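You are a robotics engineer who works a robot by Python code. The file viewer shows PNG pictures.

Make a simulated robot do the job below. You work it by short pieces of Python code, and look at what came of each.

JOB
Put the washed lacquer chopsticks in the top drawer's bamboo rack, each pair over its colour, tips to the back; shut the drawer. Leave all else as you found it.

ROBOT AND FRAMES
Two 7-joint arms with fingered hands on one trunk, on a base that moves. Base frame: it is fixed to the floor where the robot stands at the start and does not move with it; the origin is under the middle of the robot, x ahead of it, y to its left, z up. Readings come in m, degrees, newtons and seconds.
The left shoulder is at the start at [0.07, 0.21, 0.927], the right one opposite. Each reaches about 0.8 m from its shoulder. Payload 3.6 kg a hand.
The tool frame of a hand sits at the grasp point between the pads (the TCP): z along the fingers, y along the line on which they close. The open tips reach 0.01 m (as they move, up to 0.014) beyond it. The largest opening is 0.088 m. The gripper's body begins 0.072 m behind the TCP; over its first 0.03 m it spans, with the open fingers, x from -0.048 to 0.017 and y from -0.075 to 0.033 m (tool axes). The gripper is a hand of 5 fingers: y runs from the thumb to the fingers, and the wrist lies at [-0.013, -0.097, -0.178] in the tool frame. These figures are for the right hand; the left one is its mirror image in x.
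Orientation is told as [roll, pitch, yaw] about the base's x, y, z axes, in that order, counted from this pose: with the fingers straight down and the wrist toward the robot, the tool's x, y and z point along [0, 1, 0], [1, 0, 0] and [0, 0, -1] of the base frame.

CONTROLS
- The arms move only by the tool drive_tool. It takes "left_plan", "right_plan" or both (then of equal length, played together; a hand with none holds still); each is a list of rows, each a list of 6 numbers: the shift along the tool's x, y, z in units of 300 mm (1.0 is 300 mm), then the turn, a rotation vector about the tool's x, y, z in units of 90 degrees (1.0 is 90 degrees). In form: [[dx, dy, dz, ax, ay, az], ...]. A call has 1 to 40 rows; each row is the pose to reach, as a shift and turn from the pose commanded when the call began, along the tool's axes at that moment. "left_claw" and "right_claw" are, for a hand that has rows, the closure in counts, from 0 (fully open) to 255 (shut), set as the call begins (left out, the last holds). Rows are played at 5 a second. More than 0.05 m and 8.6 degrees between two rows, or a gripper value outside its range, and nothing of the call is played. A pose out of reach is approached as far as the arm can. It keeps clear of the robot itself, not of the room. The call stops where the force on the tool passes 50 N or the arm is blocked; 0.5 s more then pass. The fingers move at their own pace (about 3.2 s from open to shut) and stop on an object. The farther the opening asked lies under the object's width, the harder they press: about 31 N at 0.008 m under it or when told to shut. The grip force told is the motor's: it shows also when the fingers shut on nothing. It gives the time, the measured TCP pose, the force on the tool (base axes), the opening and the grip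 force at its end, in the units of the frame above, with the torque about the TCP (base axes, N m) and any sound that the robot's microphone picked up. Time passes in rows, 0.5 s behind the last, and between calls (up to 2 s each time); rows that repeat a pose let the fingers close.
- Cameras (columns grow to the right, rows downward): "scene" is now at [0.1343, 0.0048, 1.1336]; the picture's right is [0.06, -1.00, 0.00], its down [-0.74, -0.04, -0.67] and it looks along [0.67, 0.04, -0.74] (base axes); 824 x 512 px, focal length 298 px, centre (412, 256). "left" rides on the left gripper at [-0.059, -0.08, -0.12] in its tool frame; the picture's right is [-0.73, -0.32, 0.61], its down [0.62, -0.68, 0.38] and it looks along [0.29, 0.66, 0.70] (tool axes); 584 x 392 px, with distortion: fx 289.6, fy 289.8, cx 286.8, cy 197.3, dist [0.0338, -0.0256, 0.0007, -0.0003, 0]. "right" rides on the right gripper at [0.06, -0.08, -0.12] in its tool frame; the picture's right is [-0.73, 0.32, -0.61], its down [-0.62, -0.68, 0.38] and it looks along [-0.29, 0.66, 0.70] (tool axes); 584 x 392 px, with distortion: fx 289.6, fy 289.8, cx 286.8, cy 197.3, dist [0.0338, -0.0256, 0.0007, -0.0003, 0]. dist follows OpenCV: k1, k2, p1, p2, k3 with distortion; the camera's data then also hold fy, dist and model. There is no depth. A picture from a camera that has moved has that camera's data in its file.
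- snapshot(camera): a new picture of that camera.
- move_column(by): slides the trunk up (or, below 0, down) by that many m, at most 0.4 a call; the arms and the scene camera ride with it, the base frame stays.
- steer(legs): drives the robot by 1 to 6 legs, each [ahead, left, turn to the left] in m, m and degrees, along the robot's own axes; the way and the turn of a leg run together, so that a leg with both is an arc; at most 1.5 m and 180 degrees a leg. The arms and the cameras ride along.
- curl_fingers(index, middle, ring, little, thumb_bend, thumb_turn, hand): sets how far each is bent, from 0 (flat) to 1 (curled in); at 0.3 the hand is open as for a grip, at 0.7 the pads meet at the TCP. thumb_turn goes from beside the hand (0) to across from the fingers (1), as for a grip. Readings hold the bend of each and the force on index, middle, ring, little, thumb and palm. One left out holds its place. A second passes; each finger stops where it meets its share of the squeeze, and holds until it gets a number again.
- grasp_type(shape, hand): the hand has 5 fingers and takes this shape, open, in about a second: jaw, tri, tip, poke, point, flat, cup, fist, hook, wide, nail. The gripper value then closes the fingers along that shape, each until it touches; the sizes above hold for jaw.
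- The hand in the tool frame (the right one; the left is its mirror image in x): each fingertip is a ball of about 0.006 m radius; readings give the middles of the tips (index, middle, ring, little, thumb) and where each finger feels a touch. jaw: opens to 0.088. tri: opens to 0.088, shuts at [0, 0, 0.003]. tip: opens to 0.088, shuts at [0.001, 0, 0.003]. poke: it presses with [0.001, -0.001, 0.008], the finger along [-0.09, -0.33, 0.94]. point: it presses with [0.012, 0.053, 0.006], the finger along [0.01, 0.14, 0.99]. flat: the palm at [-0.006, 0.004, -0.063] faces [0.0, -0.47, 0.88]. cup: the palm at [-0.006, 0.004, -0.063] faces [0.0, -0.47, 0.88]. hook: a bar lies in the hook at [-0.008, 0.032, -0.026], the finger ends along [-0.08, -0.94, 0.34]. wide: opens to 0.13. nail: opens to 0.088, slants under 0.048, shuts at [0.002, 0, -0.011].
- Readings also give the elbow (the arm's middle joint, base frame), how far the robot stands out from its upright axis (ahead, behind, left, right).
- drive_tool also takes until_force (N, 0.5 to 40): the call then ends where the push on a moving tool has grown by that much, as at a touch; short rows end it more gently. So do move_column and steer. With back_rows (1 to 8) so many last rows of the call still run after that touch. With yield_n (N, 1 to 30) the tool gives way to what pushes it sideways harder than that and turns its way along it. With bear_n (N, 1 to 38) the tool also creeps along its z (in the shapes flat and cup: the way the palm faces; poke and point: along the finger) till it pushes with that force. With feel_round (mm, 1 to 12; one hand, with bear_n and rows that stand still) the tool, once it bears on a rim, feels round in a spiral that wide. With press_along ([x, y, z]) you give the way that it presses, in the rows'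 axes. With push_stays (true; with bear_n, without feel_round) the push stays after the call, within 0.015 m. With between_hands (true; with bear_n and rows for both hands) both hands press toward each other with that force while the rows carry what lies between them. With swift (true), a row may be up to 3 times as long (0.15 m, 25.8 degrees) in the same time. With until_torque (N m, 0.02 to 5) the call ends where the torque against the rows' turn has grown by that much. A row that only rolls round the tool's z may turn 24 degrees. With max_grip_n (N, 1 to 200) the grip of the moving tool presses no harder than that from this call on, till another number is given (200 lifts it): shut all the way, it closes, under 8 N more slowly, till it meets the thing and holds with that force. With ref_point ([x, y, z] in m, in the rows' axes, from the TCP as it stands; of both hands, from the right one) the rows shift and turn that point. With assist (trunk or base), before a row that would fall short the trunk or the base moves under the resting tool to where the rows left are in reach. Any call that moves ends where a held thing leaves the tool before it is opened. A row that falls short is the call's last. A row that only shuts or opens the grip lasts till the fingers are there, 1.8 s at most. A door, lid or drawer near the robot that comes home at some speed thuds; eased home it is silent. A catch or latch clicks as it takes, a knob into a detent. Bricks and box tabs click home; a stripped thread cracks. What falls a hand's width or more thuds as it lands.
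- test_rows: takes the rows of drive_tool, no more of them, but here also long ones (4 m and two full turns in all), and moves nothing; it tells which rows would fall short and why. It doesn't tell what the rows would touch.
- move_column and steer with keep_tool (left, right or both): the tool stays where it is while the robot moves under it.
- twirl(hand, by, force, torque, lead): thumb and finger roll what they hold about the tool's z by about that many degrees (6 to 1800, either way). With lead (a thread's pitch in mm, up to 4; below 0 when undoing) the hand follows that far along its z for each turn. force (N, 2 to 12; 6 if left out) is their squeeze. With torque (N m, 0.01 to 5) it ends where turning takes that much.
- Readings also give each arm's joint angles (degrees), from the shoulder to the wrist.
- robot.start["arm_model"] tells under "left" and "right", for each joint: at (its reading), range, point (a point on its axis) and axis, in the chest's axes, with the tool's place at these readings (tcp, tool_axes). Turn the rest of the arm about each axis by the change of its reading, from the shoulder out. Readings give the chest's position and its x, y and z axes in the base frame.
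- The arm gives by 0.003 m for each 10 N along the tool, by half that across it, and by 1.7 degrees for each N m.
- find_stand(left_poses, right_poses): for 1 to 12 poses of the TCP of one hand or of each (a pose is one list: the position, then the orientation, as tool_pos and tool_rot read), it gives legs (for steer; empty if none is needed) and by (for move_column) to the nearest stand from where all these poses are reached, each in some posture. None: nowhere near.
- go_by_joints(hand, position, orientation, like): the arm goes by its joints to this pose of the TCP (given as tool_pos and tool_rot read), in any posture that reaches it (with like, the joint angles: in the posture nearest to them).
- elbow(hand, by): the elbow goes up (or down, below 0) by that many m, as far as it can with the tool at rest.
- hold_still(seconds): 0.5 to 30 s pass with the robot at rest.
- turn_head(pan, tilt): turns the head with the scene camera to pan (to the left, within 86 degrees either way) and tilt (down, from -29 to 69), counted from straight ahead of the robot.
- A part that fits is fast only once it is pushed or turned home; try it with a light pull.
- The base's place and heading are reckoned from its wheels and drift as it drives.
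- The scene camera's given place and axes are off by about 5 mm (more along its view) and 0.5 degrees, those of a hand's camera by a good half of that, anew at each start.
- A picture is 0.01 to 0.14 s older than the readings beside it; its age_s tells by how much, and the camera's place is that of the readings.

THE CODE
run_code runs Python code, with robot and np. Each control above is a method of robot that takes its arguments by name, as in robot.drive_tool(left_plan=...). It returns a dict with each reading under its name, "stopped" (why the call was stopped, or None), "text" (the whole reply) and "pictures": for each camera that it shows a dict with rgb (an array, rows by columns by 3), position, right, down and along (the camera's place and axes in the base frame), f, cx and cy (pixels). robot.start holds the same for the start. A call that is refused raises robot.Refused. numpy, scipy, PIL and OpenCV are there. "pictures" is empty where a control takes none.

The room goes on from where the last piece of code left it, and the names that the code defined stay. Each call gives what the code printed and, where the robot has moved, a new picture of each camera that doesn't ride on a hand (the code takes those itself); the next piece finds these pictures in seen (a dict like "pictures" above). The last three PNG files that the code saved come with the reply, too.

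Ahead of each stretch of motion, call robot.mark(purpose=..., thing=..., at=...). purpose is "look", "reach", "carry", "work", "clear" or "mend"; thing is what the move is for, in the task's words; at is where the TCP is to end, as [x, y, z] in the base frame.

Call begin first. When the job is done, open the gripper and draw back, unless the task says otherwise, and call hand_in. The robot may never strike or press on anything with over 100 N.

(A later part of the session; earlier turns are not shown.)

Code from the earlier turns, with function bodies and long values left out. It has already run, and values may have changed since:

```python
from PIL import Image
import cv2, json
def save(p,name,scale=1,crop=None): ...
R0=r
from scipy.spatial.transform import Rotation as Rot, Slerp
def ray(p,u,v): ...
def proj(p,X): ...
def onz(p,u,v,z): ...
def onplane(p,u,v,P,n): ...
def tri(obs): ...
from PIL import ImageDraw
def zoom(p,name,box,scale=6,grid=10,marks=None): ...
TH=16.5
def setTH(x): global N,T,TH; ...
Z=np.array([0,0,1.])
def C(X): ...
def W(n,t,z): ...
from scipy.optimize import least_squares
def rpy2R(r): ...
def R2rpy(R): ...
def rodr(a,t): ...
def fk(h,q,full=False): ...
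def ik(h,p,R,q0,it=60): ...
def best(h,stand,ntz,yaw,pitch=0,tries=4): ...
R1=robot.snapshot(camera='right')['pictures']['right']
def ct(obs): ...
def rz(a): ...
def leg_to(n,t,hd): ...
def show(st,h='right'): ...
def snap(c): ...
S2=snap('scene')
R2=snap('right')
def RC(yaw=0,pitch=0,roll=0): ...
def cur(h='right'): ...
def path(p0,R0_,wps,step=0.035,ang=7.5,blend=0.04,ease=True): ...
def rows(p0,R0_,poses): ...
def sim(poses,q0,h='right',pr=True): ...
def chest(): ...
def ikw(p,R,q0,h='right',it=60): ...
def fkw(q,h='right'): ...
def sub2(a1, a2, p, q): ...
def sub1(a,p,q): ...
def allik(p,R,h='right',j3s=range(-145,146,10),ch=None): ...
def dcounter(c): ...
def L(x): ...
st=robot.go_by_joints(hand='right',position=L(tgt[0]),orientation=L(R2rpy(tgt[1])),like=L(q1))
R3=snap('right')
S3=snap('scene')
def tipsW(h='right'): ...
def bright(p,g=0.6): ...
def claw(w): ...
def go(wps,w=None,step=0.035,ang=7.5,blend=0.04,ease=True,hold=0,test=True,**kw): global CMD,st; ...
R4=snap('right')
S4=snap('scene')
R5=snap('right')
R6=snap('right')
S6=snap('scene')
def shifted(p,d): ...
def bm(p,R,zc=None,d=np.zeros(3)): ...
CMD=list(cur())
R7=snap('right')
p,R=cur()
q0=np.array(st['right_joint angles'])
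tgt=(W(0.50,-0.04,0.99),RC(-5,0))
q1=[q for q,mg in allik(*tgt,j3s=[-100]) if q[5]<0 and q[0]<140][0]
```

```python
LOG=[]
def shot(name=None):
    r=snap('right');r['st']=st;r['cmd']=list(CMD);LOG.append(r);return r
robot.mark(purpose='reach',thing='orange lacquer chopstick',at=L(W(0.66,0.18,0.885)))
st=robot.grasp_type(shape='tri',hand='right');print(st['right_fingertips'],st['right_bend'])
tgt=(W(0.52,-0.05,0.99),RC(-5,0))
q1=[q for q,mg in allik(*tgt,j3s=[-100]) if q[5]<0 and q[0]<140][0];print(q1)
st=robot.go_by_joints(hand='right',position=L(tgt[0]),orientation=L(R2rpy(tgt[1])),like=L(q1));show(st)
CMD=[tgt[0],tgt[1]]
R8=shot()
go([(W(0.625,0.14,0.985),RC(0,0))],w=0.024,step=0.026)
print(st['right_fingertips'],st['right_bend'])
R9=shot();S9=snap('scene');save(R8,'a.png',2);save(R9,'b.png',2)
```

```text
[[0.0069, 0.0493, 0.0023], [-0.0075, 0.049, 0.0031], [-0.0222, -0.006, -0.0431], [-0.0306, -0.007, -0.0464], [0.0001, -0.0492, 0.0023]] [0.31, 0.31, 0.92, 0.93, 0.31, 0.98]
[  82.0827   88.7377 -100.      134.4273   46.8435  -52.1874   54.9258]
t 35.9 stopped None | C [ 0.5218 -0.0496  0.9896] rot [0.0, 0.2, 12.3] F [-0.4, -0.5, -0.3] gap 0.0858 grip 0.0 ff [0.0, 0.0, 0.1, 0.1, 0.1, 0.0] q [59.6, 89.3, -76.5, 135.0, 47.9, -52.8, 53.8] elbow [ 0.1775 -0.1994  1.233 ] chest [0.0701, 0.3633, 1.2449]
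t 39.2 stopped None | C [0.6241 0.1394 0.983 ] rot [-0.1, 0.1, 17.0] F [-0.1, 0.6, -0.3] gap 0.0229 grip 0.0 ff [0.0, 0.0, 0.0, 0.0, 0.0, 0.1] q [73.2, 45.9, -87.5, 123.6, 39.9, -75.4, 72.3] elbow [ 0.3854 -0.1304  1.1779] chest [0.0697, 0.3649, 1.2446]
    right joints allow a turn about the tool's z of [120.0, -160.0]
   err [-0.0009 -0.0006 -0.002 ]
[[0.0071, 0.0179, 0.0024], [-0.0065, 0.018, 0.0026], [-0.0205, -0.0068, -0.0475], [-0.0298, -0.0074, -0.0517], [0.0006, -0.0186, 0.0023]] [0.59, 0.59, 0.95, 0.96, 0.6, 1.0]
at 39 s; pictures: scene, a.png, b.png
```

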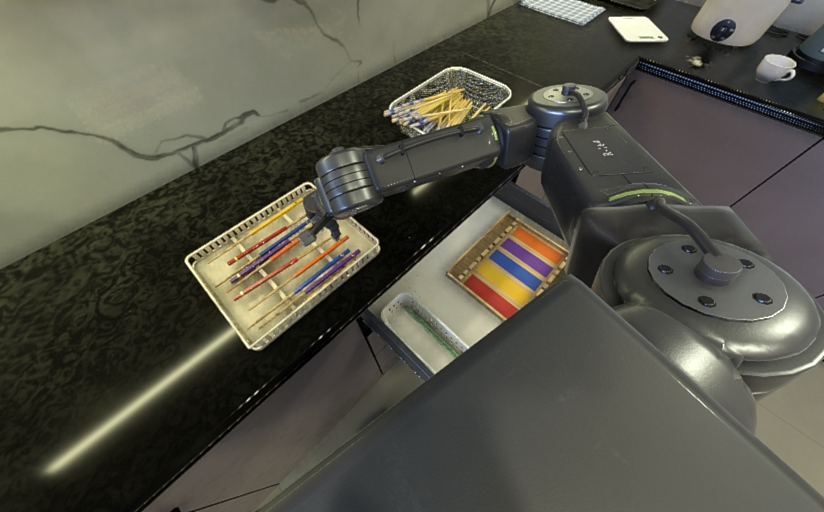

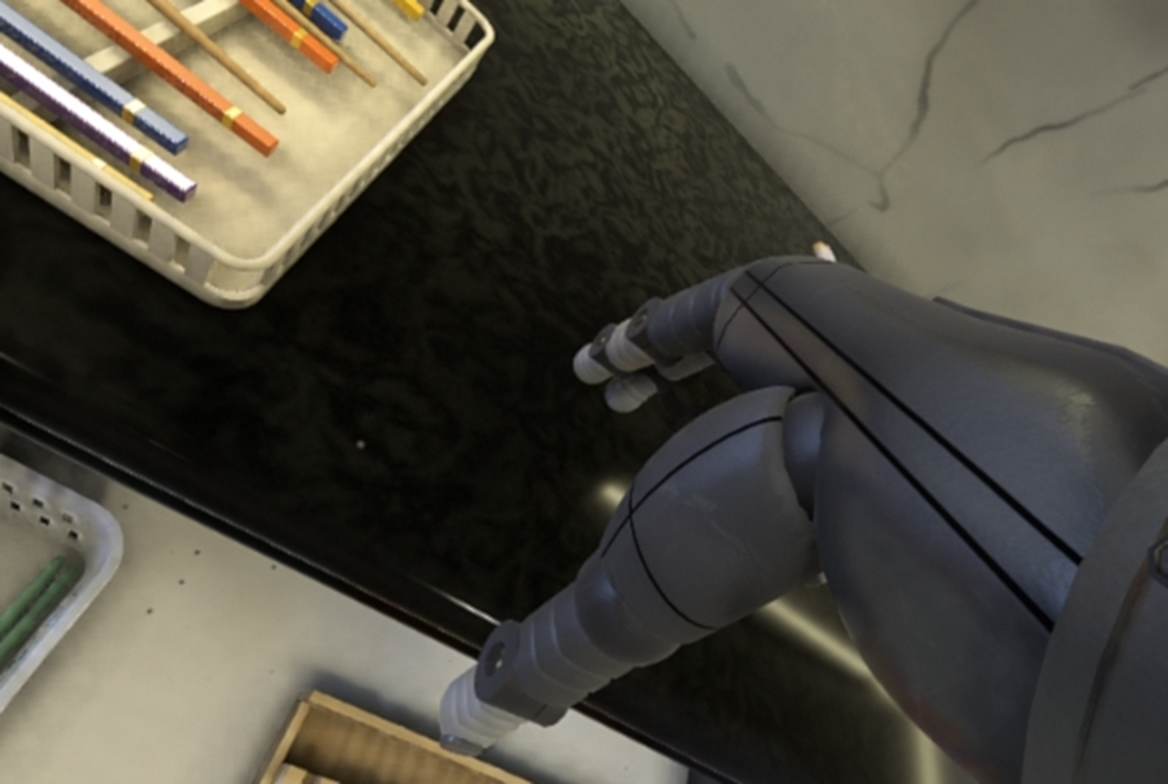

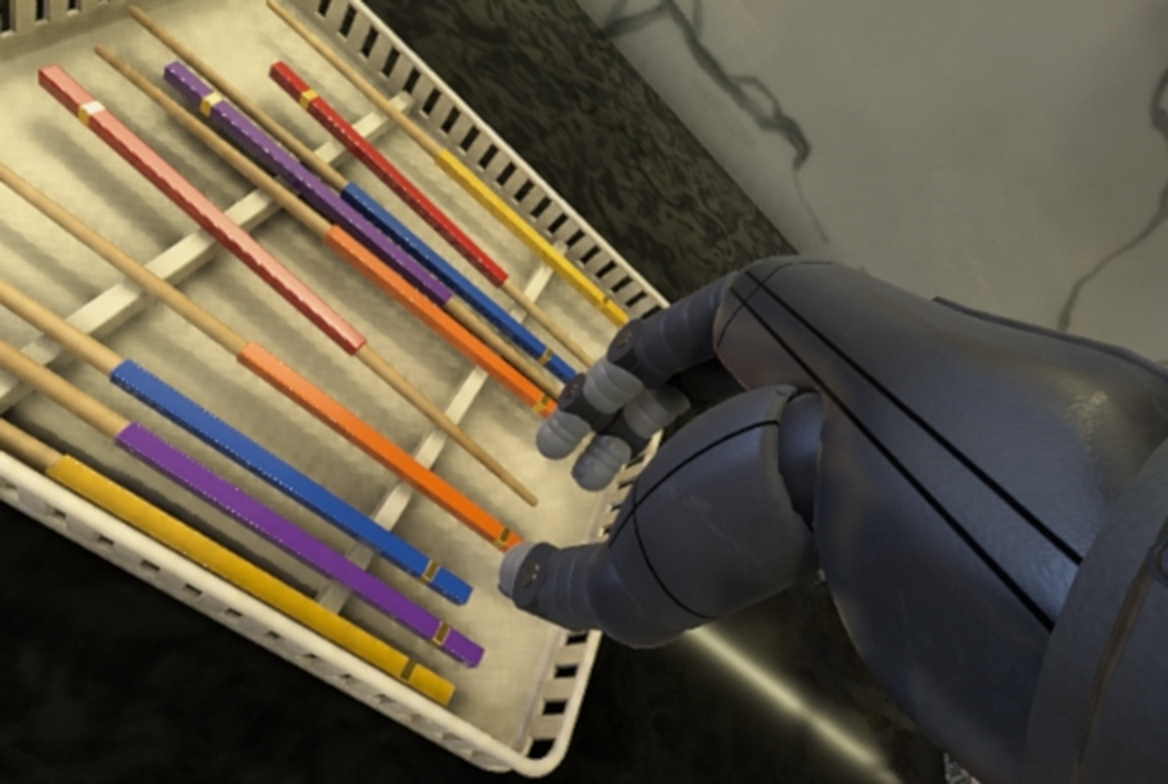

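```python
zoom(R8,'a.png',(40,0,250,115),7)
zoom(R2,'b.png',(0,160,180,380),6)
zoom(R9,'c.png',(150,220,300,392),8)
for r in [R0,R1]+LOG:
    s=r.get('st')
    if s:
        p=np.array(s['right_tool_pos']);R=rpy2R(s['right_tool_rot']);print(R.T@(r['position']-p),R.T@r['right'],R.T@r['along']);p,R=r['cmd'];print('  cmd',R.T@(r['position']-p),R.T@r['right'],R.T@r['along'])
s=robot.start;r=R0;p=np.array(s['right_tool_pos']);R=rpy2R(s['right_tool_rot']);print(R.T@(r['position']-p),R.T@r['right'],R.T@r['along'])
for r,p,rot in [(R1,np.array([0.5376,-0.1871,1.1451]),[0,0.3,0.1]),(R3,W(0.3952,-0.1341,0.8442),[0.1,-35.7,17.1]),(R4,W(0.492,-0.1346,0.7725),[0.1,-41.8,17.1]),(R5,W(0.3488,-0.1335,0.7283),[0.1,-25,17.5]),(R6,W(0.1612,-0.1339,0.7331),[-0.1,-13.2,17.5])]:
    R=rpy2R(rot);print(R.T@(r['position']-p),R.T@r['right'],R.T@r['along'])
```

```text
[ 0.0596 -0.081  -0.1195] [-0.7249  0.3257 -0.6069] [-0.2897  0.6554  0.6976]
  cmd [ 0.06   -0.0789 -0.1194] [-0.7243  0.3291 -0.6058] [-0.2885  0.6535  0.6999]
[ 0.0603 -0.0792 -0.1193] [-0.7258  0.3234 -0.6071] [-0.2895  0.657   0.6961]
  cmd [ 0.0602 -0.0796 -0.1173] [-0.7259  0.322  -0.6078] [-0.293   0.6547  0.6967]
[ 0.0585 -0.081  -0.1193] [-0.7277  0.3191 -0.6071] [-0.2918  0.6569  0.6951]
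[ 0.0609 -0.0807 -0.1194] [-0.7272  0.3184 -0.6083] [-0.2917  0.6586  0.6936]
[ 0.0593 -0.0798 -0.1192] [-0.7241  0.3239 -0.6089] [-0.2908  0.657   0.6955]
[ 0.0598 -0.0801 -0.1211] [-0.726   0.3224 -0.6075] [-0.2901  0.6575  0.6953]
[ 0.0603 -0.0805 -0.119 ] [-0.7261  0.3192 -0.609 ] [-0.2924  0.6583  0.6937]
[ 0.0617 -0.0809 -0.1183] [-0.7268  0.3225 -0.6065] [-0.2893  0.6571  0.6961]
at 39 s; pictures: a.png, b.png, c.png
```

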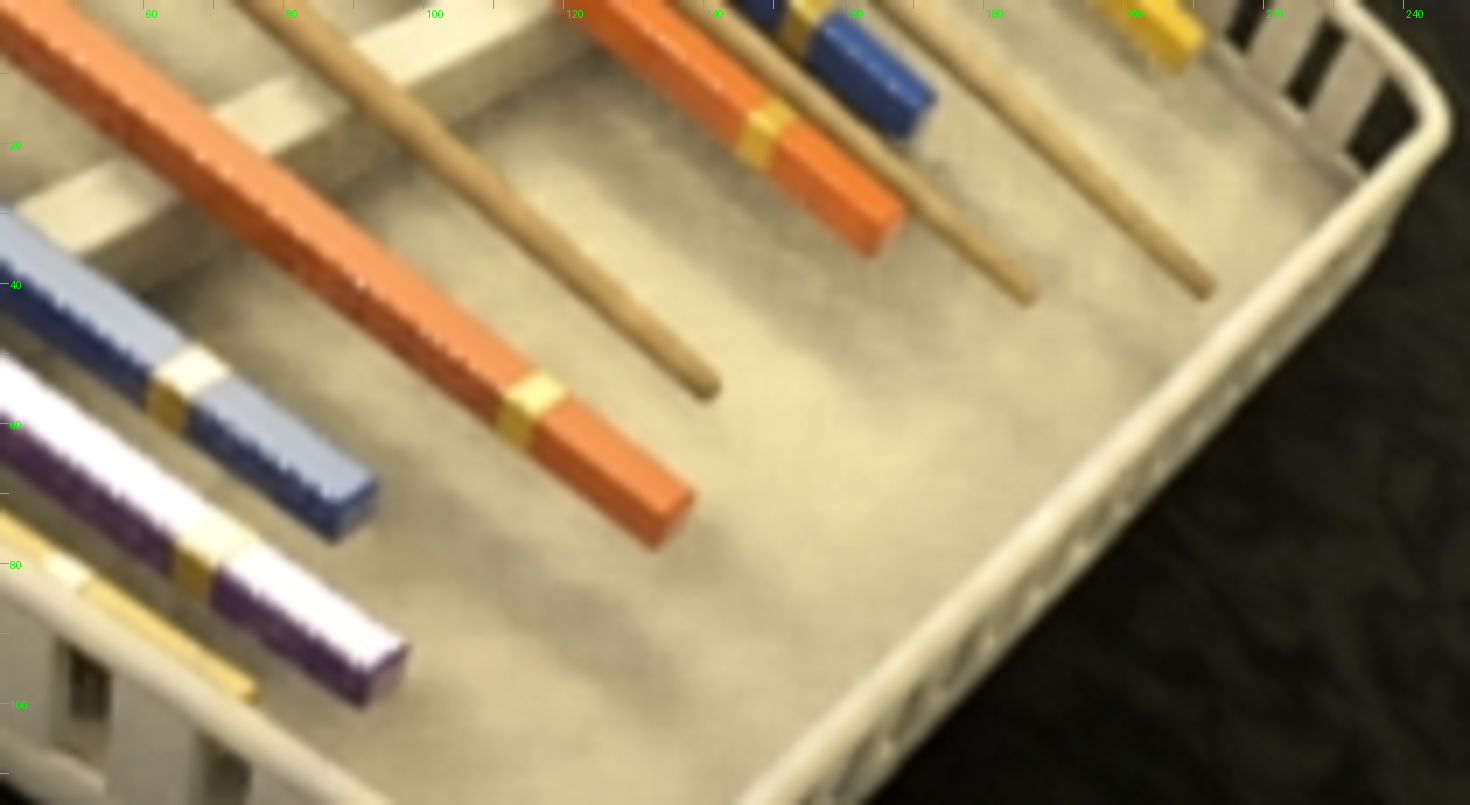

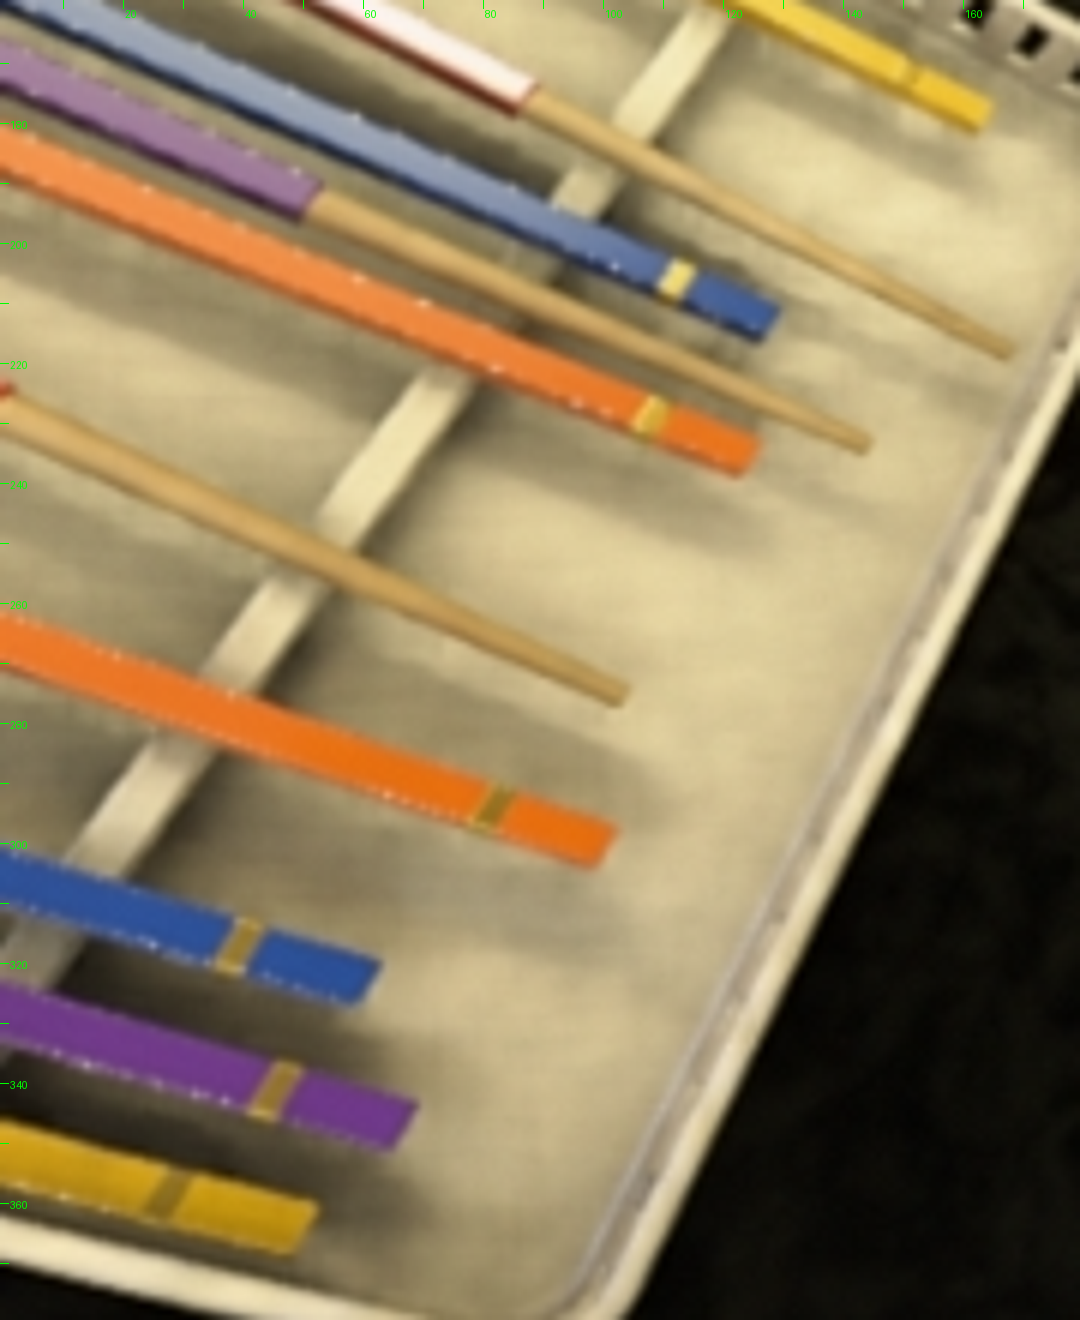

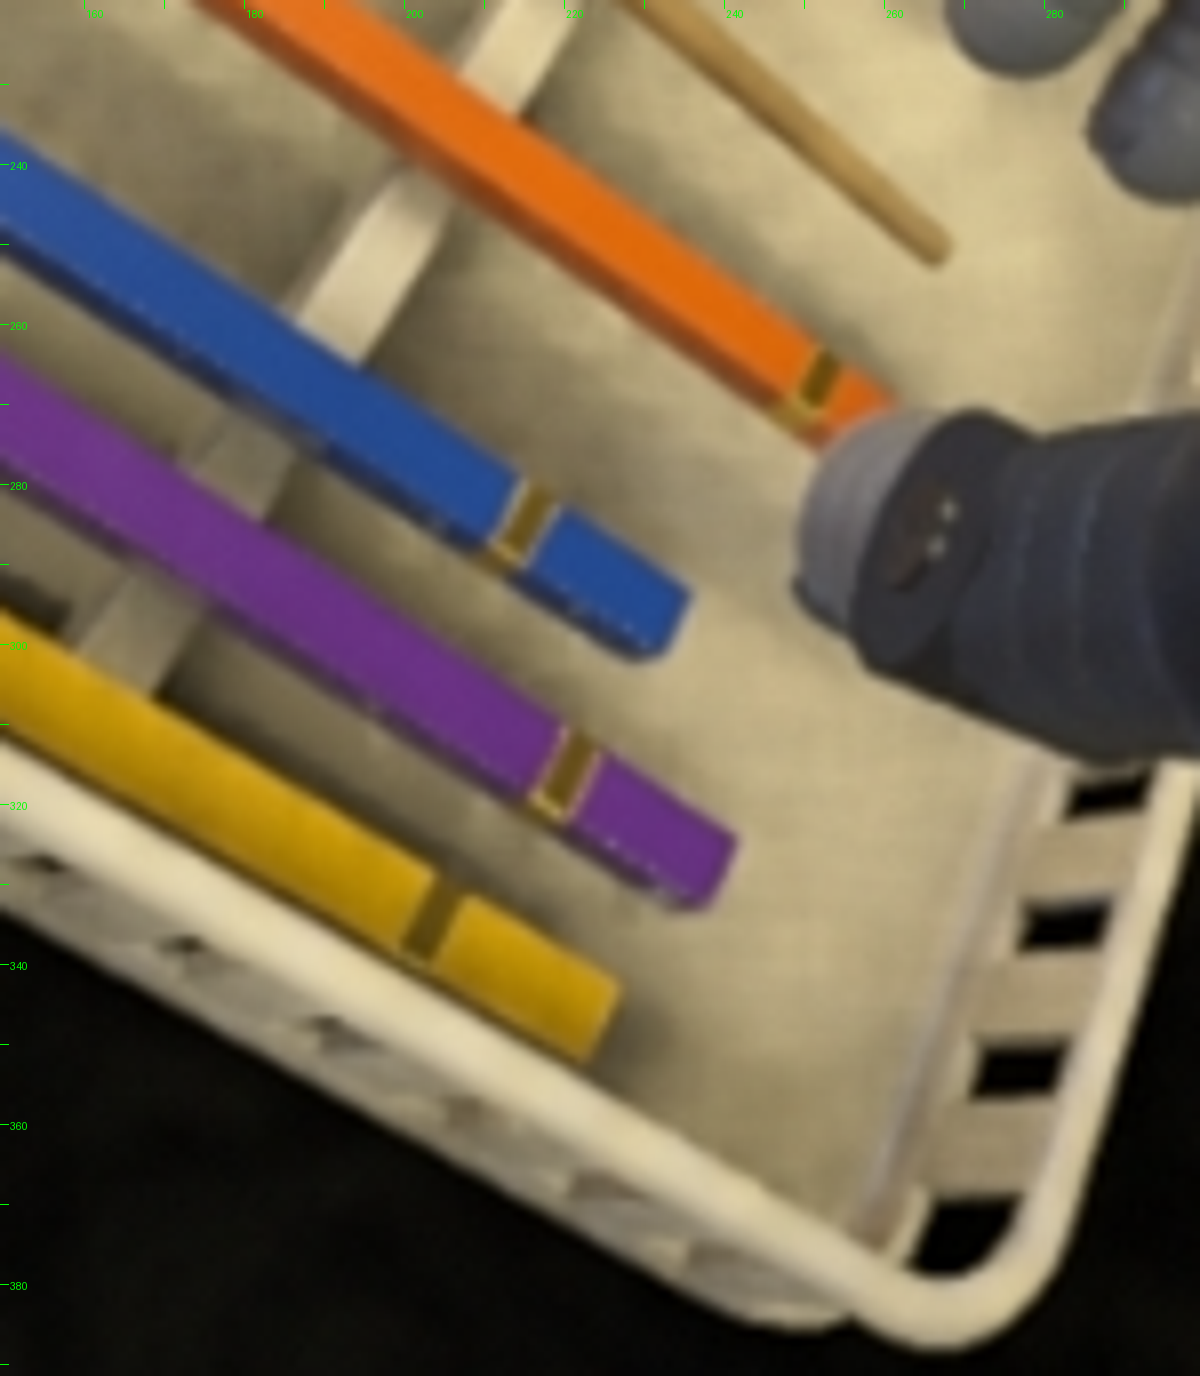

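```python
CP=np.array([0.0600,-0.0804,-0.1193]);_r=np.array([-0.726,0.322,-0.6076]);_a=np.array([-0.2904,0.6572,0.6955])
def orth(M): U,_,V=np.linalg.svd(M);return U@V
CR=orth(np.array([_r,np.cross(_a,_r),_a]).T)
def camR(p): return orth(np.array([p['right'],p['down'],p['along']]).T)
def toolof(p):
    R=camR(p)@CR.T;return p['position']-R@CP,R
def corr(p,x):
    q=dict(p);M=camR(p);q['position']=p['position']+M@x[:3];M=M@Rot.from_rotvec(x[3:6]).as_matrix()
    q['right'],q['down'],q['along']=M.T;return q
h2=lambda u,v:(u/2-.25,v/2-.25)
z6=lambda X,Y:(400+X/6-.5,170+Y/6-.5)
a7=lambda X,Y:(55+X/6-.5,95+Y/6-.5); b7=lambda X,Y:(X/9-.5,320+Y/9-.5); c7=lambda X,Y:(145+X/9-.5,320+Y/9-.5)
IM=dict(R2=R2,R3=R3,R4=R4,R7=R7,R8=R8,R9=R9,S2=S2,S3=S3,S4=S4,S6=S6)
OBS={
'p2':dict(R8=(97.9,91.9),R2=(69.5,343.0),R9=(242.1,324.3),S2=(358.3,248.8)),
'b2':dict(R8=(93.8,68.5),R2=(63.5,319.7),R9=(236.0,293.5),S2=(347.7,248.3)),
'o2':dict(R8=(139.1,69.9),R2=(102.8,297.2),S2=(346.7,235.0)),
'o1':dict(R8=(169.4,29.4),R2=(126.7,233.3),S2=(322.7,220.3)),
'b1':dict(R8=(173.5,13.2),R2=(129.8,210.7),S2=(312.3,216.3)),
'y1':dict(R8=(212.1,4.8),R2=(165.5,177.0),S2=(301.5,197.8)),
'y2':dict(R8=(77.1,97.9),R2=(53.0,360.5),R9=(227.4,343.0)),
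'r2t':dict(R8=(141.2,55.2),R2=(103.5,275.8),R9=(267.4,251.3),S2=(337.7,233.3)),
'p1t':dict(R8=(186.8,41.6),R2=(144.3,233.8),S2=(327,215.2)),
'r1t':dict(R8=(212.1,41.1),R2=(168.0,218.2),S2=(324.3,204.0)),
'o1t':dict(R9=h2(97,48),S2=(226.7,292.8)),
'b1t':dict(R9=h2(132,9),S2=(215,287.2)),
'y1t':dict(R9=h2(269,2),S2=(207,263.2)),
'speck':dict(R8=h2(360,444),S2=(408.9,238)),
'hfl':dict(R3=(137.7,228),R4=(143.7,217.7),S3=(441.1,263.4)),
'hpl':dict(R3=(156.4,207.3),R4=(169.7,189),S3=(431.8,255.8)),
'rackRL':dict(R7=a7(172,50),R8=h2(315,690)),
}
def ba(OBS,IM,extra=None,pr=True):
    names=list(OBS);X0=np.array([tri([(IM[k],*uv) for k,uv in OBS[n].items()])[0] for n in names]);ims=list(IM)
    def res(x):
        d=x[12+3*len(names):].reshape(-1,6)
        cs={k:corr(IM[k],(x[:6] if k[0]=='R' else x[6:12])+d[i]) for i,k in enumerate(ims)};X=x[12:12+3*len(names)].reshape(-1,3);r=[]
        for n,Xi in zip(names,X):
            for k,uv in OBS[n].items(): r+=list((proj(cs[k],Xi)[0]-uv)/0.4)
        for k,Xi,uv,sg in (extra or []): r+=list((proj(cs[k],Xi)[0]-uv)/sg)
        return np.r_[r,x[:3]/0.003,x[3:6]/0.005,x[6:9]/0.005,x[9:12]/0.009,(d/[2e-4,2e-4,2e-4,5e-4,5e-4,5e-4]).ravel()]
    s=least_squares(res,np.r_[np.zeros(12),X0.ravel(),np.zeros(6*len(ims))],loss='soft_l1',x_scale=1e-3)
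    cov=np.linalg.inv(s.jac.T@s.jac);sd=np.sqrt(np.diag(cov))
    X=s.x[12:12+3*len(names)].reshape(-1,3)
    if pr:
        print('hand',s.x[:6],sd[:6]);print('scene',s.x[6:12],sd[6:12]);i=0
        for j,n in enumerate(names):
            m=2*len(OBS[n]);print(n,C(X[j]),sd[12+3*j:15+3*j],np.round(s.fun[i:i+m]*.4,1));i+=m
        print(np.round(s.fun[i:i+2*len(extra or [])],1))
    return s.x[:6],s.x[6:12],dict(zip(names,X))
def tw(p,x): a,R=toolof(p);return a+R@np.array(x)
EX=[('S3',tw(R3,[0.005,0.049,0.002]),(483.9,238.7),1.0),('S3',tw(R3,[0,-0.05,0.001]),(507.2,271),1.0),('S4',tw(R4,[0,-0.0204,0.002]),(464.3,253.3),1.0),
    ('R9',tw(R9,[0.007,0.018,0.003]),(277.5,219.3),2.0),('R9',tw(R9,[-0.007,0.018,0.003]),(295.3,235.3),2.0)]
XH,XS,PT=ba(OBS,IM,EX)
print([proj(IM[k],X)[0]-uv for k,X,uv,s in EX])
```

```text
hand [0.001  0.0005 0.0046 0.0008 0.0001 0.001 ] [0.0008 0.001  0.0029 0.0024 0.0025 0.0015]
scene [-0.0054 -0.0008  0.0006 -0.0028 -0.0011  0.0018] [0.004  0.0032 0.0026 0.0045 0.0053 0.0024]
p2 [0.6188 0.0951 0.8821] [0.0019 0.0009 0.0024] [ 0.1  0.   0.   0.2 -0.1 -0.1 -0.2 -0.1]
b2 [0.6363 0.1106 0.8816] [0.0019 0.0009 0.0024] [-0.1  0.   0.1 -0.   0.1 -0.   0.   0.1]
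o2 [0.6661 0.0892 0.8823] [0.0019 0.001  0.0024] [ 0. -0. -0.  0. -0.  0.]
o1 [0.7402 0.1013 0.8824] [0.002  0.0011 0.0024] [-0.2 -0.   0.2 -0.1  0.2 -0.1]
b1 [0.7681 0.1118 0.8817] [0.002  0.0011 0.0024] [ 0.1 -0.  -0.  -0.   0.1  0.2]
y1 [0.8361 0.0956 0.882 ] [0.0022 0.0012 0.0024] [ 0.  -0.   0.  -0.   0.   0.1]
y2 [0.6022 0.1002 0.8826] [0.0019 0.0009 0.0024] [-0.1  0.1  0.1  0.1  0.1 -0.1]
r2t [0.6874 0.0993 0.8781] [0.002  0.001  0.0024] [-0.  -0.   0.  -0.  -0.  -0.   0.1  0.1]
p1t [0.7499 0.0834 0.8779] [0.002  0.0011 0.0024] [ 0.1  0.1 -0.1  0.  -0.1 -0.2]
r1t [0.7829 0.0667 0.878 ] [0.0021 0.0011 0.0024] [ 0.1  0.  -0.2  0.  -0.1 -0. ]
o1t [0.7336 0.3532 0.876 ] [0.0028 0.0024 0.0037] [-0.   0.  -0.1 -0.1]
b1t [0.7636 0.3643 0.8747] [0.0029 0.0025 0.0037] [ 0. -0.  0.  0.]
y1t [0.8341 0.3497 0.8716] [0.0036 0.0028 0.0038] [ 0.  -0.   0.   0.1]
speck [ 0.5694 -0.0153  0.8612] [0.0024 0.001  0.004 ] [-0.   0.1 -0.2 -0.2]
hfl [ 0.5047 -0.0736  0.7422] [0.002  0.0011 0.0012] [ 0.1  0.   0.  -0.  -0.1  0.8]
hpl [ 0.5362 -0.0734  0.7518] [0.0024 0.0013 0.0012] [ 0.1 -0.4 -0.2  0.2  0.7 -0.4]
rackRL [ 0.4989 -0.09    0.6943] [0.0022 0.0012 0.003 ] [ 0.4 -0.1 -0.7  0. ]
[-0.4  0.2  0.  -0.2 -0.1 -0.  -0.   0.4  0.2 -0.1]
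[array([-3.0528,  0.9128]), array([-2.6512,  0.4854]), array([-2.4869,  0.5946]), array([2.048 , 0.6468]), array([ 1.8307, -0.9277])]
at 39 s; pictures: none, as the robot has not moved
```

```python
from scipy.ndimage import map_coordinates, gaussian_filter1d
def K(p): return corr(p,XH if 'dist' in p else XS)
def ortho(p,z,nr,tr,res=0.0003,name=None,lines=None,g=1.0):
    c=K(p);ns=np.arange(nr[1],nr[0],-res);ts=np.arange(tr[1],tr[0],-res)
    NN,TT=np.meshgrid(ns,ts,indexing='ij');X=NN[...,None]*N+TT[...,None]*T+z*Z
    uv=proj(c,X.reshape(-1,3)).reshape(len(ns),len(ts),2).astype(np.float32)
    im=cv2.remap(bright(p,g)['rgb'],uv[...,0],uv[...,1],cv2.INTER_CUBIC)
    if name:
        I=Image.fromarray(im);d=ImageDraw.Draw(I)
        for n in np.arange(np.ceil(nr[0]*100),nr[1]*100): Y=(nr[1]-n/100)/res;d.line([(0,Y),(10,Y)],fill=(0,255,0));d.text((12,Y-5),'%d'%(n*10),fill=(0,255,0))
        for t in np.arange(np.ceil(tr[0]*100),tr[1]*100): X_=(tr[1]-t/100)/res;d.line([(X_,0),(X_,10)],fill=(0,255,0));d.text((X_-8,12),'%d'%(t*10),fill=(0,255,0))
        for a,b in (lines or []): d.line([((tr[1]-a[1])/res,(nr[1]-a[0])/res),((tr[1]-b[1])/res,(nr[1]-b[0])/res)],fill=(0,255,255))
        I.save(name)
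    return im
ortho(R9,0.882,(0.57,0.87),(0.04,0.40),name='a.png');ortho(R2,0.882,(0.57,0.87),(0.04,0.40),name='b.png')
ortho(R7,0.688,(0.23,0.52),(-0.44,-0.07),name='c.png')
def ck(obs): return ct([(K(p),u,v) for p,u,v in obs])
print('red RR',ck([(R7,*a7(402,508)),(S6,471.7,274)]),'blue RL',ck([(R7,*a7(815,651)),(S6,487.7,257)]),'blue FR',ck([(R7,*c7(464,349)),(S6,541.2,281)]),'purple FR',ck([(R7,*c7(933,384)),(S6,552.3,268)]))
print('rim FR',ck([(R9,267,383.5),(R8,*h2(247,263)),(R2,*h2(190,768))]))
print('rim RR',ck([(R8,244.5,16),(R2,*h2(394,356))]))
```

```text
red RR (array([ 0.4424, -0.1466,  0.6723]), array([0.0011, 0.0011])) blue RL (array([ 0.4415, -0.2213,  0.6779]), array([0.0005, 0.0005])) blue FR (array([ 0.2849, -0.2652,  0.6753]), array([0.0007, 0.0007])) purple FR (array([ 0.2847, -0.3187,  0.6839]), array([0.001, 0.001]))
rim FR (array([0.5925, 0.0599, 0.8915]), array([0.0026, 0.002 , 0.0015]))
rim RR (array([0.8543, 0.0585, 0.8925]), array([0., 0.]))
at 39 s; pictures: a.png, b.png, c.png
```

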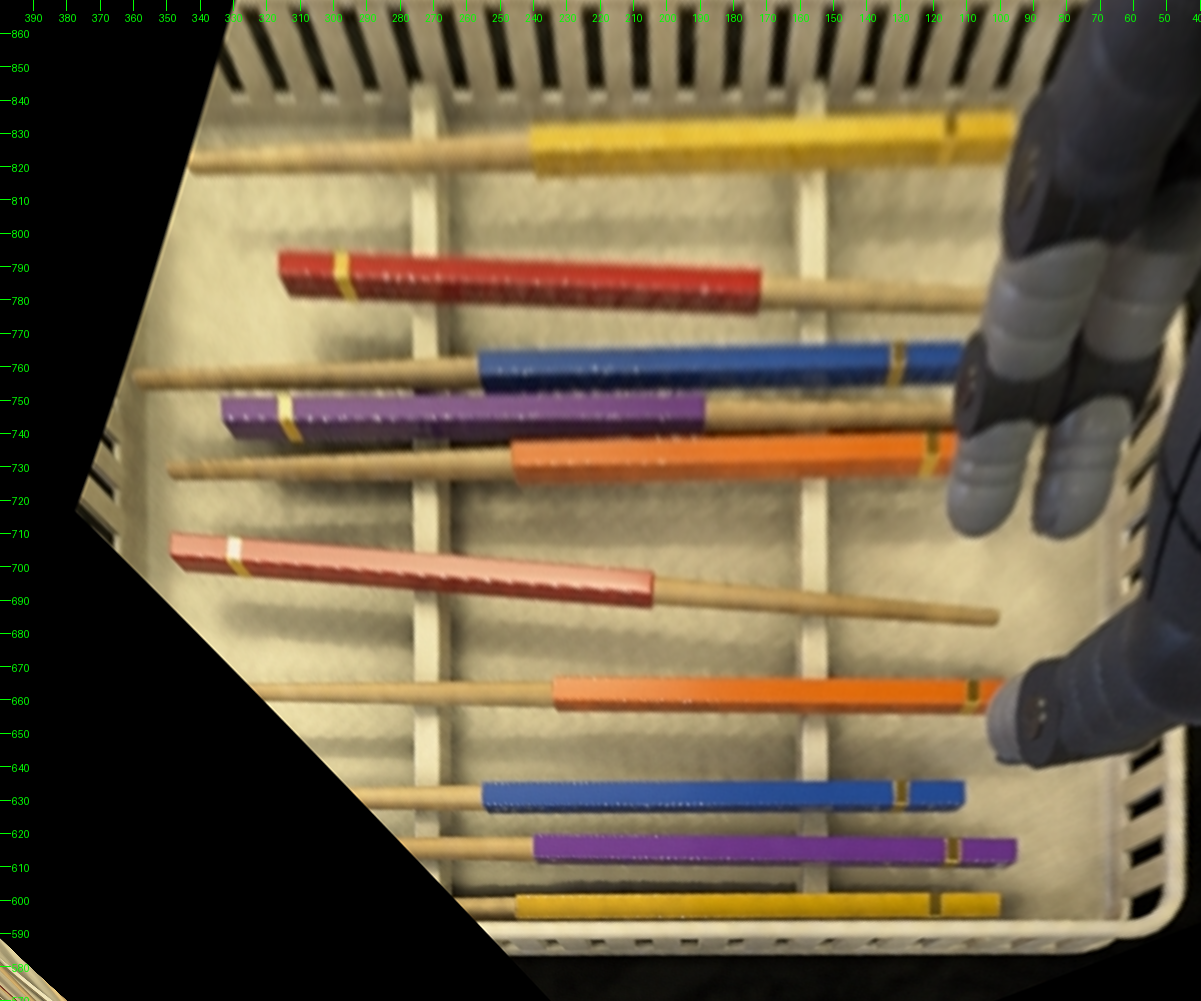

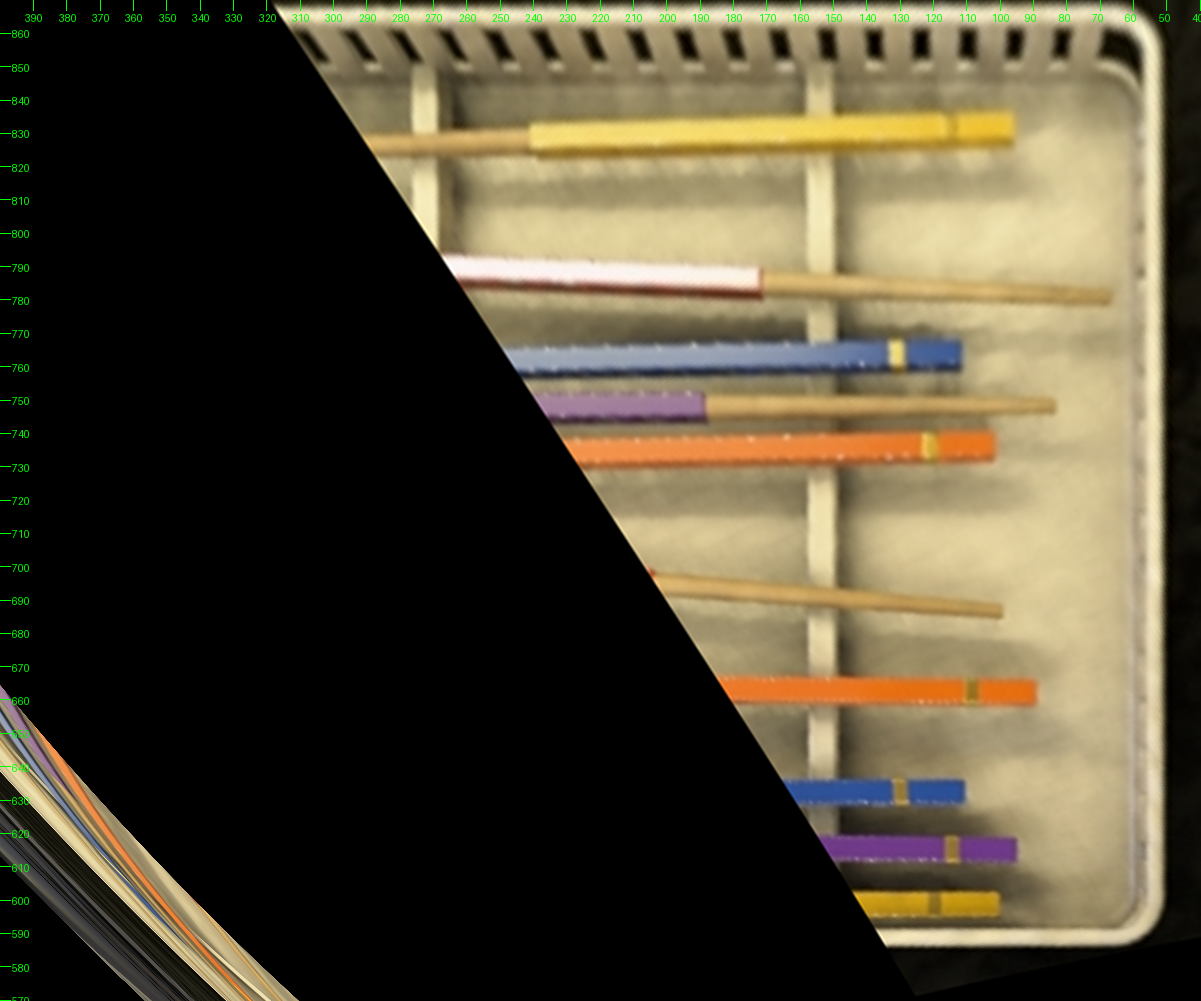

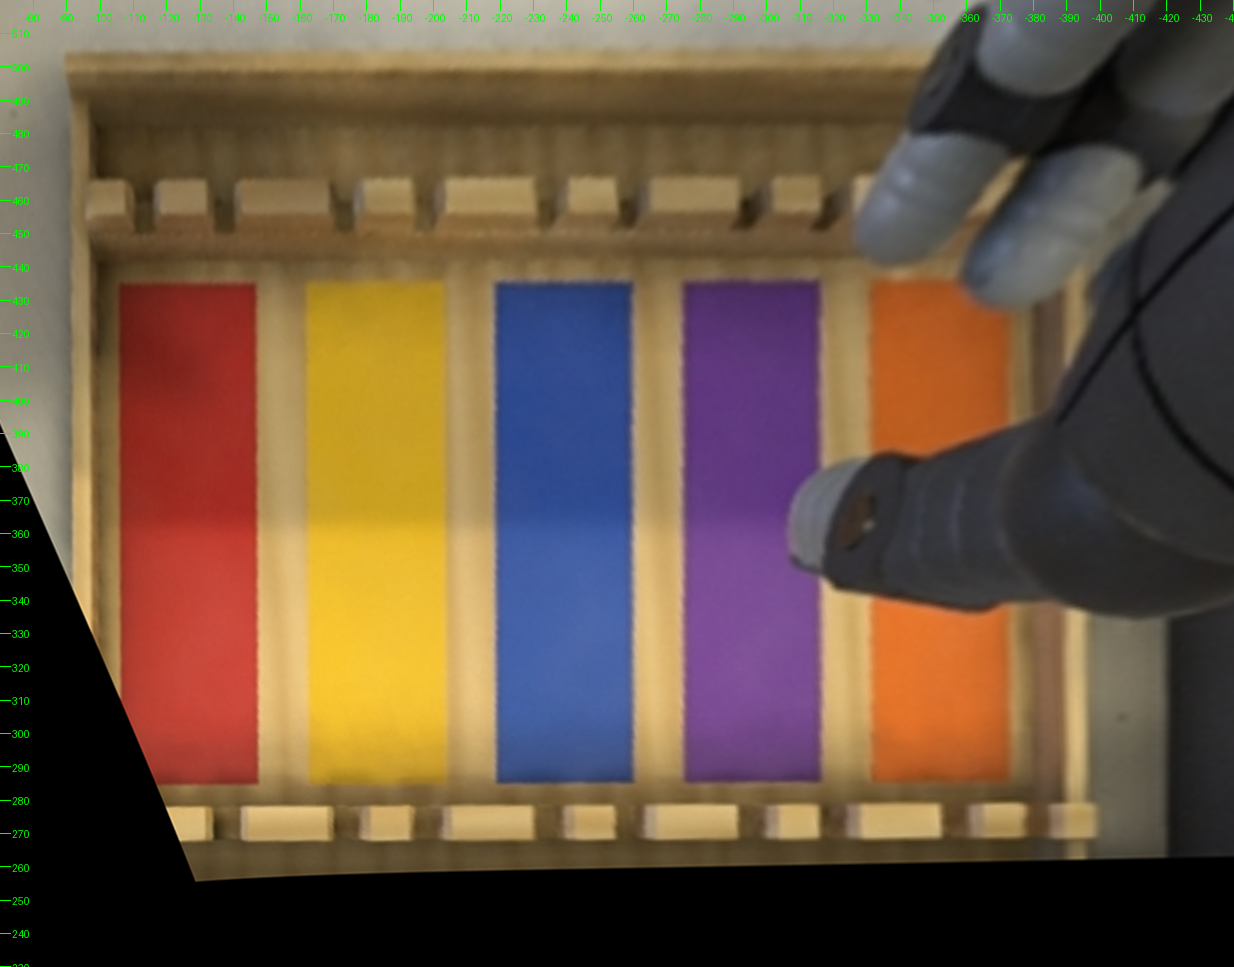

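```python
ST={'y1':((0.8325,0.0955),(0.829,0.241)),'r1':((0.791,0.3165),(0.7857,0.172)),'b1':((0.7643,0.1115),(0.7612,0.2565)),'p1':((0.7478,0.3335),(0.7484,0.189)),'o1':((0.7367,0.1013),(0.7338,0.246)),'r2':((0.7065,0.349),(0.695,0.204)),'o2':((0.6625,0.089),(0.663,0.234)),'b2':((0.6325,0.1106),(0.632,0.255)),'p2':((0.615,0.095),(0.616,0.240)),'y2':((0.5987,0.100),(0.5985,0.245))}
def gp(k,s=0.10):
    a,b=map(np.array,ST[k]);d=(b-a)/np.linalg.norm(b-a);g=a+d*s
    e=d*np.sign(d[1]);return g[0],g[1],np.degrees(np.arctan2(-e[0],e[1]))
def true():
    r=shot();p,R=toolof(r);print('   true',C(p),R2rpy(R)-[0,0,TH],'minus cmd',C(p-CMD[0]));return r
n,t,y=gp('o2');print(n,t,y)
go([(W(n-0.003,t-0.004,0.915),RC(y)),(W(n,t,0.897),RC(y))],w=0.017,step=0.02,blend=0.015)
R10=true();print(st['right_fingertips'])
save(R10,'a.png',2);ortho(R10,0.882,(0.57,0.87),(0.04,0.40),name='b.png');
```

```text
0.6628448255361207 0.1889994054749809 -0.19757087041673896
t 41.1 stopped None | C [0.6635 0.1899 0.8973] rot [-0.1, 0.1, 17.0] F [0.4, -0.1, 0.6] gap 0.0162 grip 0.0 ff [0.0, 0.1, 0.0, 0.0, 0.1, 0.0] q [67.2, 31.9, -94.2, 106.2, 30.1, -68.3, 76.8] elbow [ 0.4286 -0.0739  1.1354] chest [0.0721, 0.3648, 1.2441]
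    right joints allow a turn about the tool's z of [110.0, -50.0]
   err [0.0007 0.0009 0.0003]
   true [0.6632 0.1898 0.8962] [-0.0902  0.2252 -0.1778] minus cmd [ 0.0004  0.0008 -0.0008]
[[0.0078, 0.013, 0.003], [-0.007, 0.0136, 0.0032], [-0.0206, -0.0064, -0.046], [-0.0306, -0.0066, -0.0524], [0.0001, -0.0149, 0.0032]]
at 41 s; pictures: scene, a.png, b.png
```

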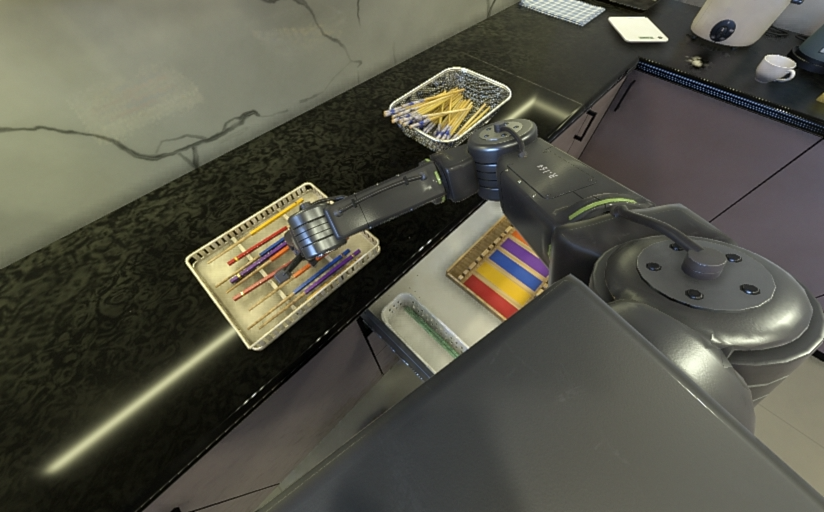

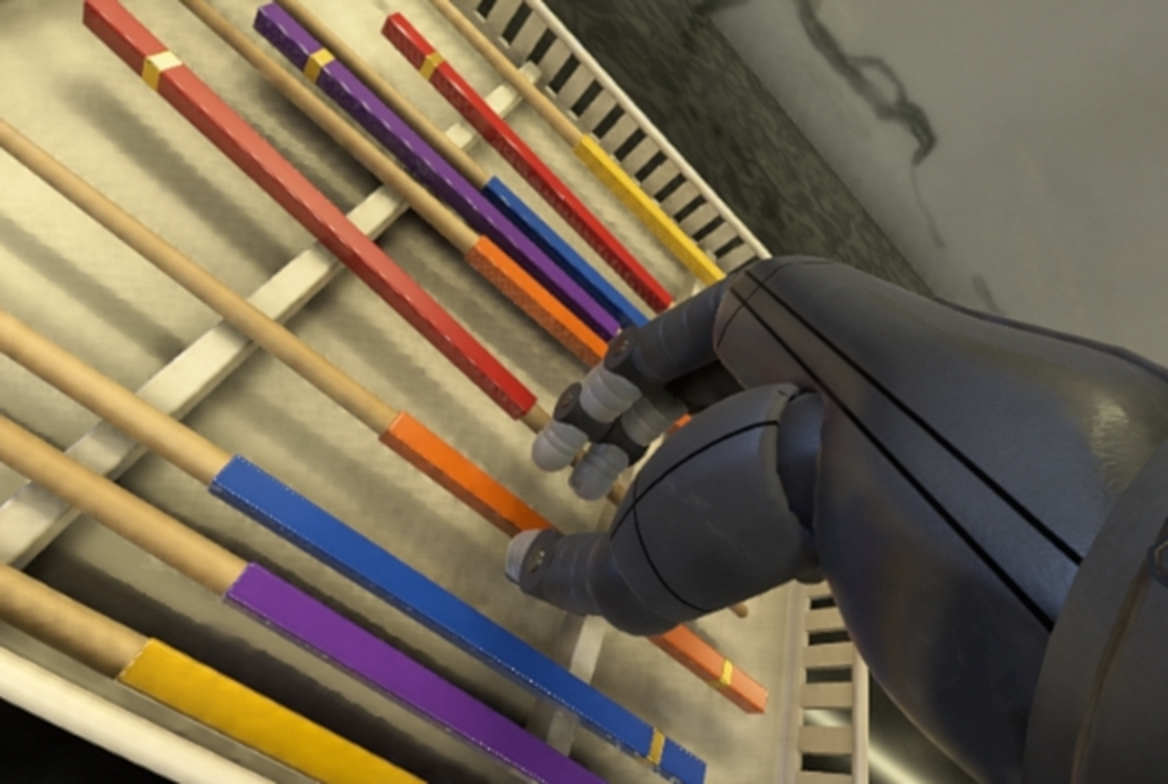

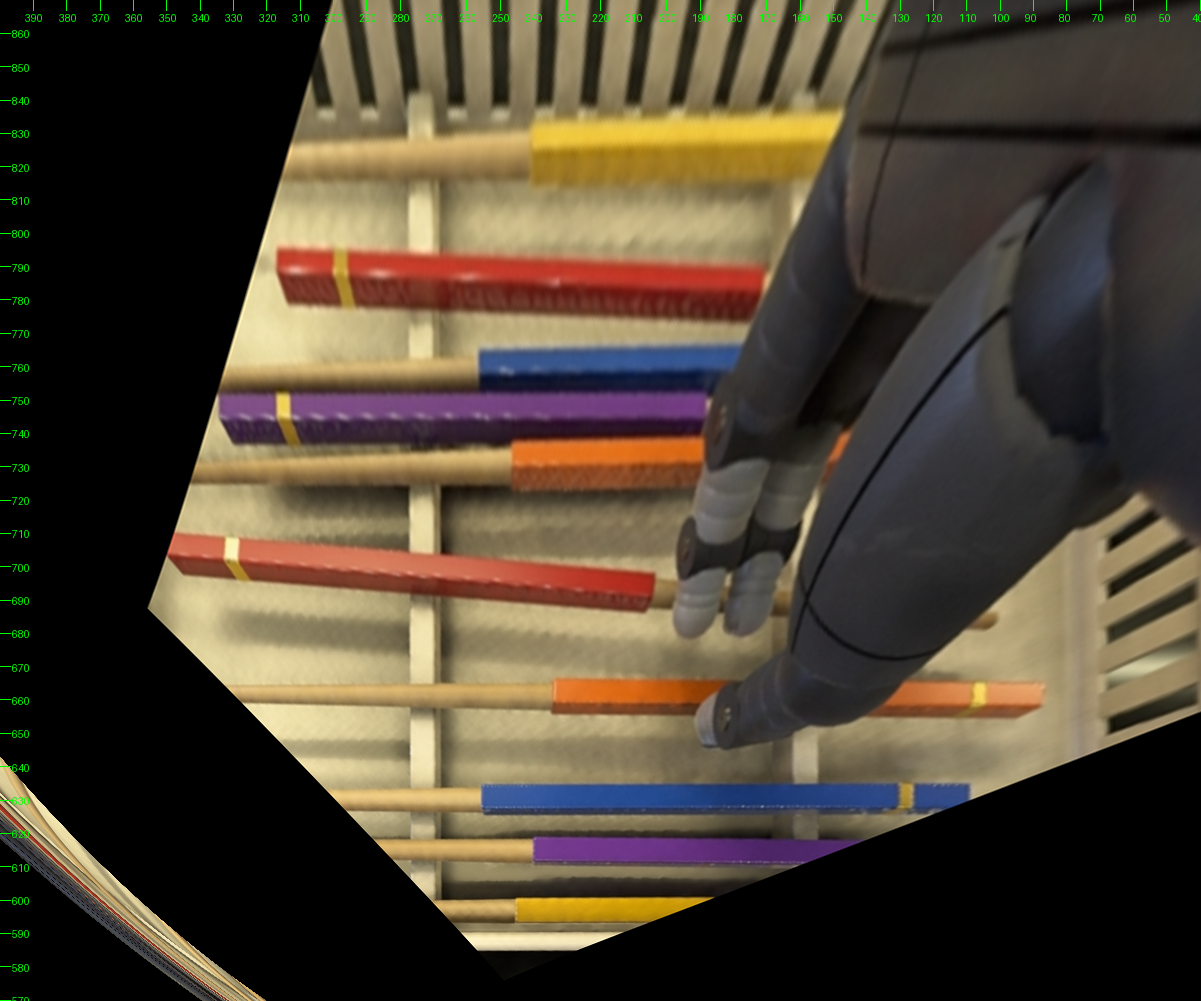

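```python
go([(W(n,t,0.8828),RC(y))],step=0.008,ease=False)
R11=true()
go([],w=0,hold=3,max_grip_n=8)
R12=true();print(st['right_fingertips'])
zoom(R11,'a.png',(160,170,400,370),5);zoom(R12,'b.png',(160,170,400,370),5)
```

```text
t 41.9 stopped None | C [0.6639 0.1892 0.8839] rot [-0.1, 0.0, 17.0] F [1.2, -0.6, 1.8] gap 0.0166 grip 0.1 ff [0.0, 1.8, 0.0, 0.0, 0.1, 0.1] q [66.6, 31.3, -95.7, 104.7, 28.7, -66.7, 77.9] elbow [ 0.4261 -0.0705  1.1321] chest [0.0704, 0.3651, 1.2452]
    right_touch [None, [-0.0072, 0.0281, 0.001], None, None, None]
    right joints allow a turn about the tool's z of [110.0, -50.0]
   err [0.0011 0.0002 0.0011]
   true [0.6638 0.1903 0.8834] [-0.0115  0.1671 -0.1906] minus cmd [0.0009 0.0013 0.0006]
t 43.8 stopped None | C [0.6634 0.1889 0.8831] rot [-0.1, 0.1, 17.0] F [0.6, -0.4, 0.1] gap 0.0034 grip 8.0 ff [3.8, 3.4, 0.1, 0.1, 7.4, 0.1] q [66.6, 31.3, -95.7, 104.6, 28.7, -66.6, 77.9] elbow [ 0.4261 -0.0705  1.1321] chest [0.0704, 0.3651, 1.2451]
    left_mean force [0.09, 0.09, -0.13]
    right_mean force [0.0, -0.16, 0.48]
    right_touch [[0.008, 0.0047, 0.0033], [-0.0079, 0.0045, 0.003], None, None, [-0.0003, -0.0032, 0.0021]]
    right joints allow a turn about the tool's z of [110.0, -50.0]
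   err [ 0.0006 -0.0001  0.0003]
   true [0.6642 0.1876 0.8835] [-0.1481  0.0846 -0.1755] minus cmd [ 0.0014 -0.0014  0.0007]
[[0.0068, 0.0089, 0.0033], [-0.0078, 0.0082, 0.0035], [-0.021, -0.0054, -0.0522], [-0.0309, -0.0057, -0.0573], [0.0003, -0.0066, 0.0018]]
at 44 s; pictures: scene, a.png, b.png
```

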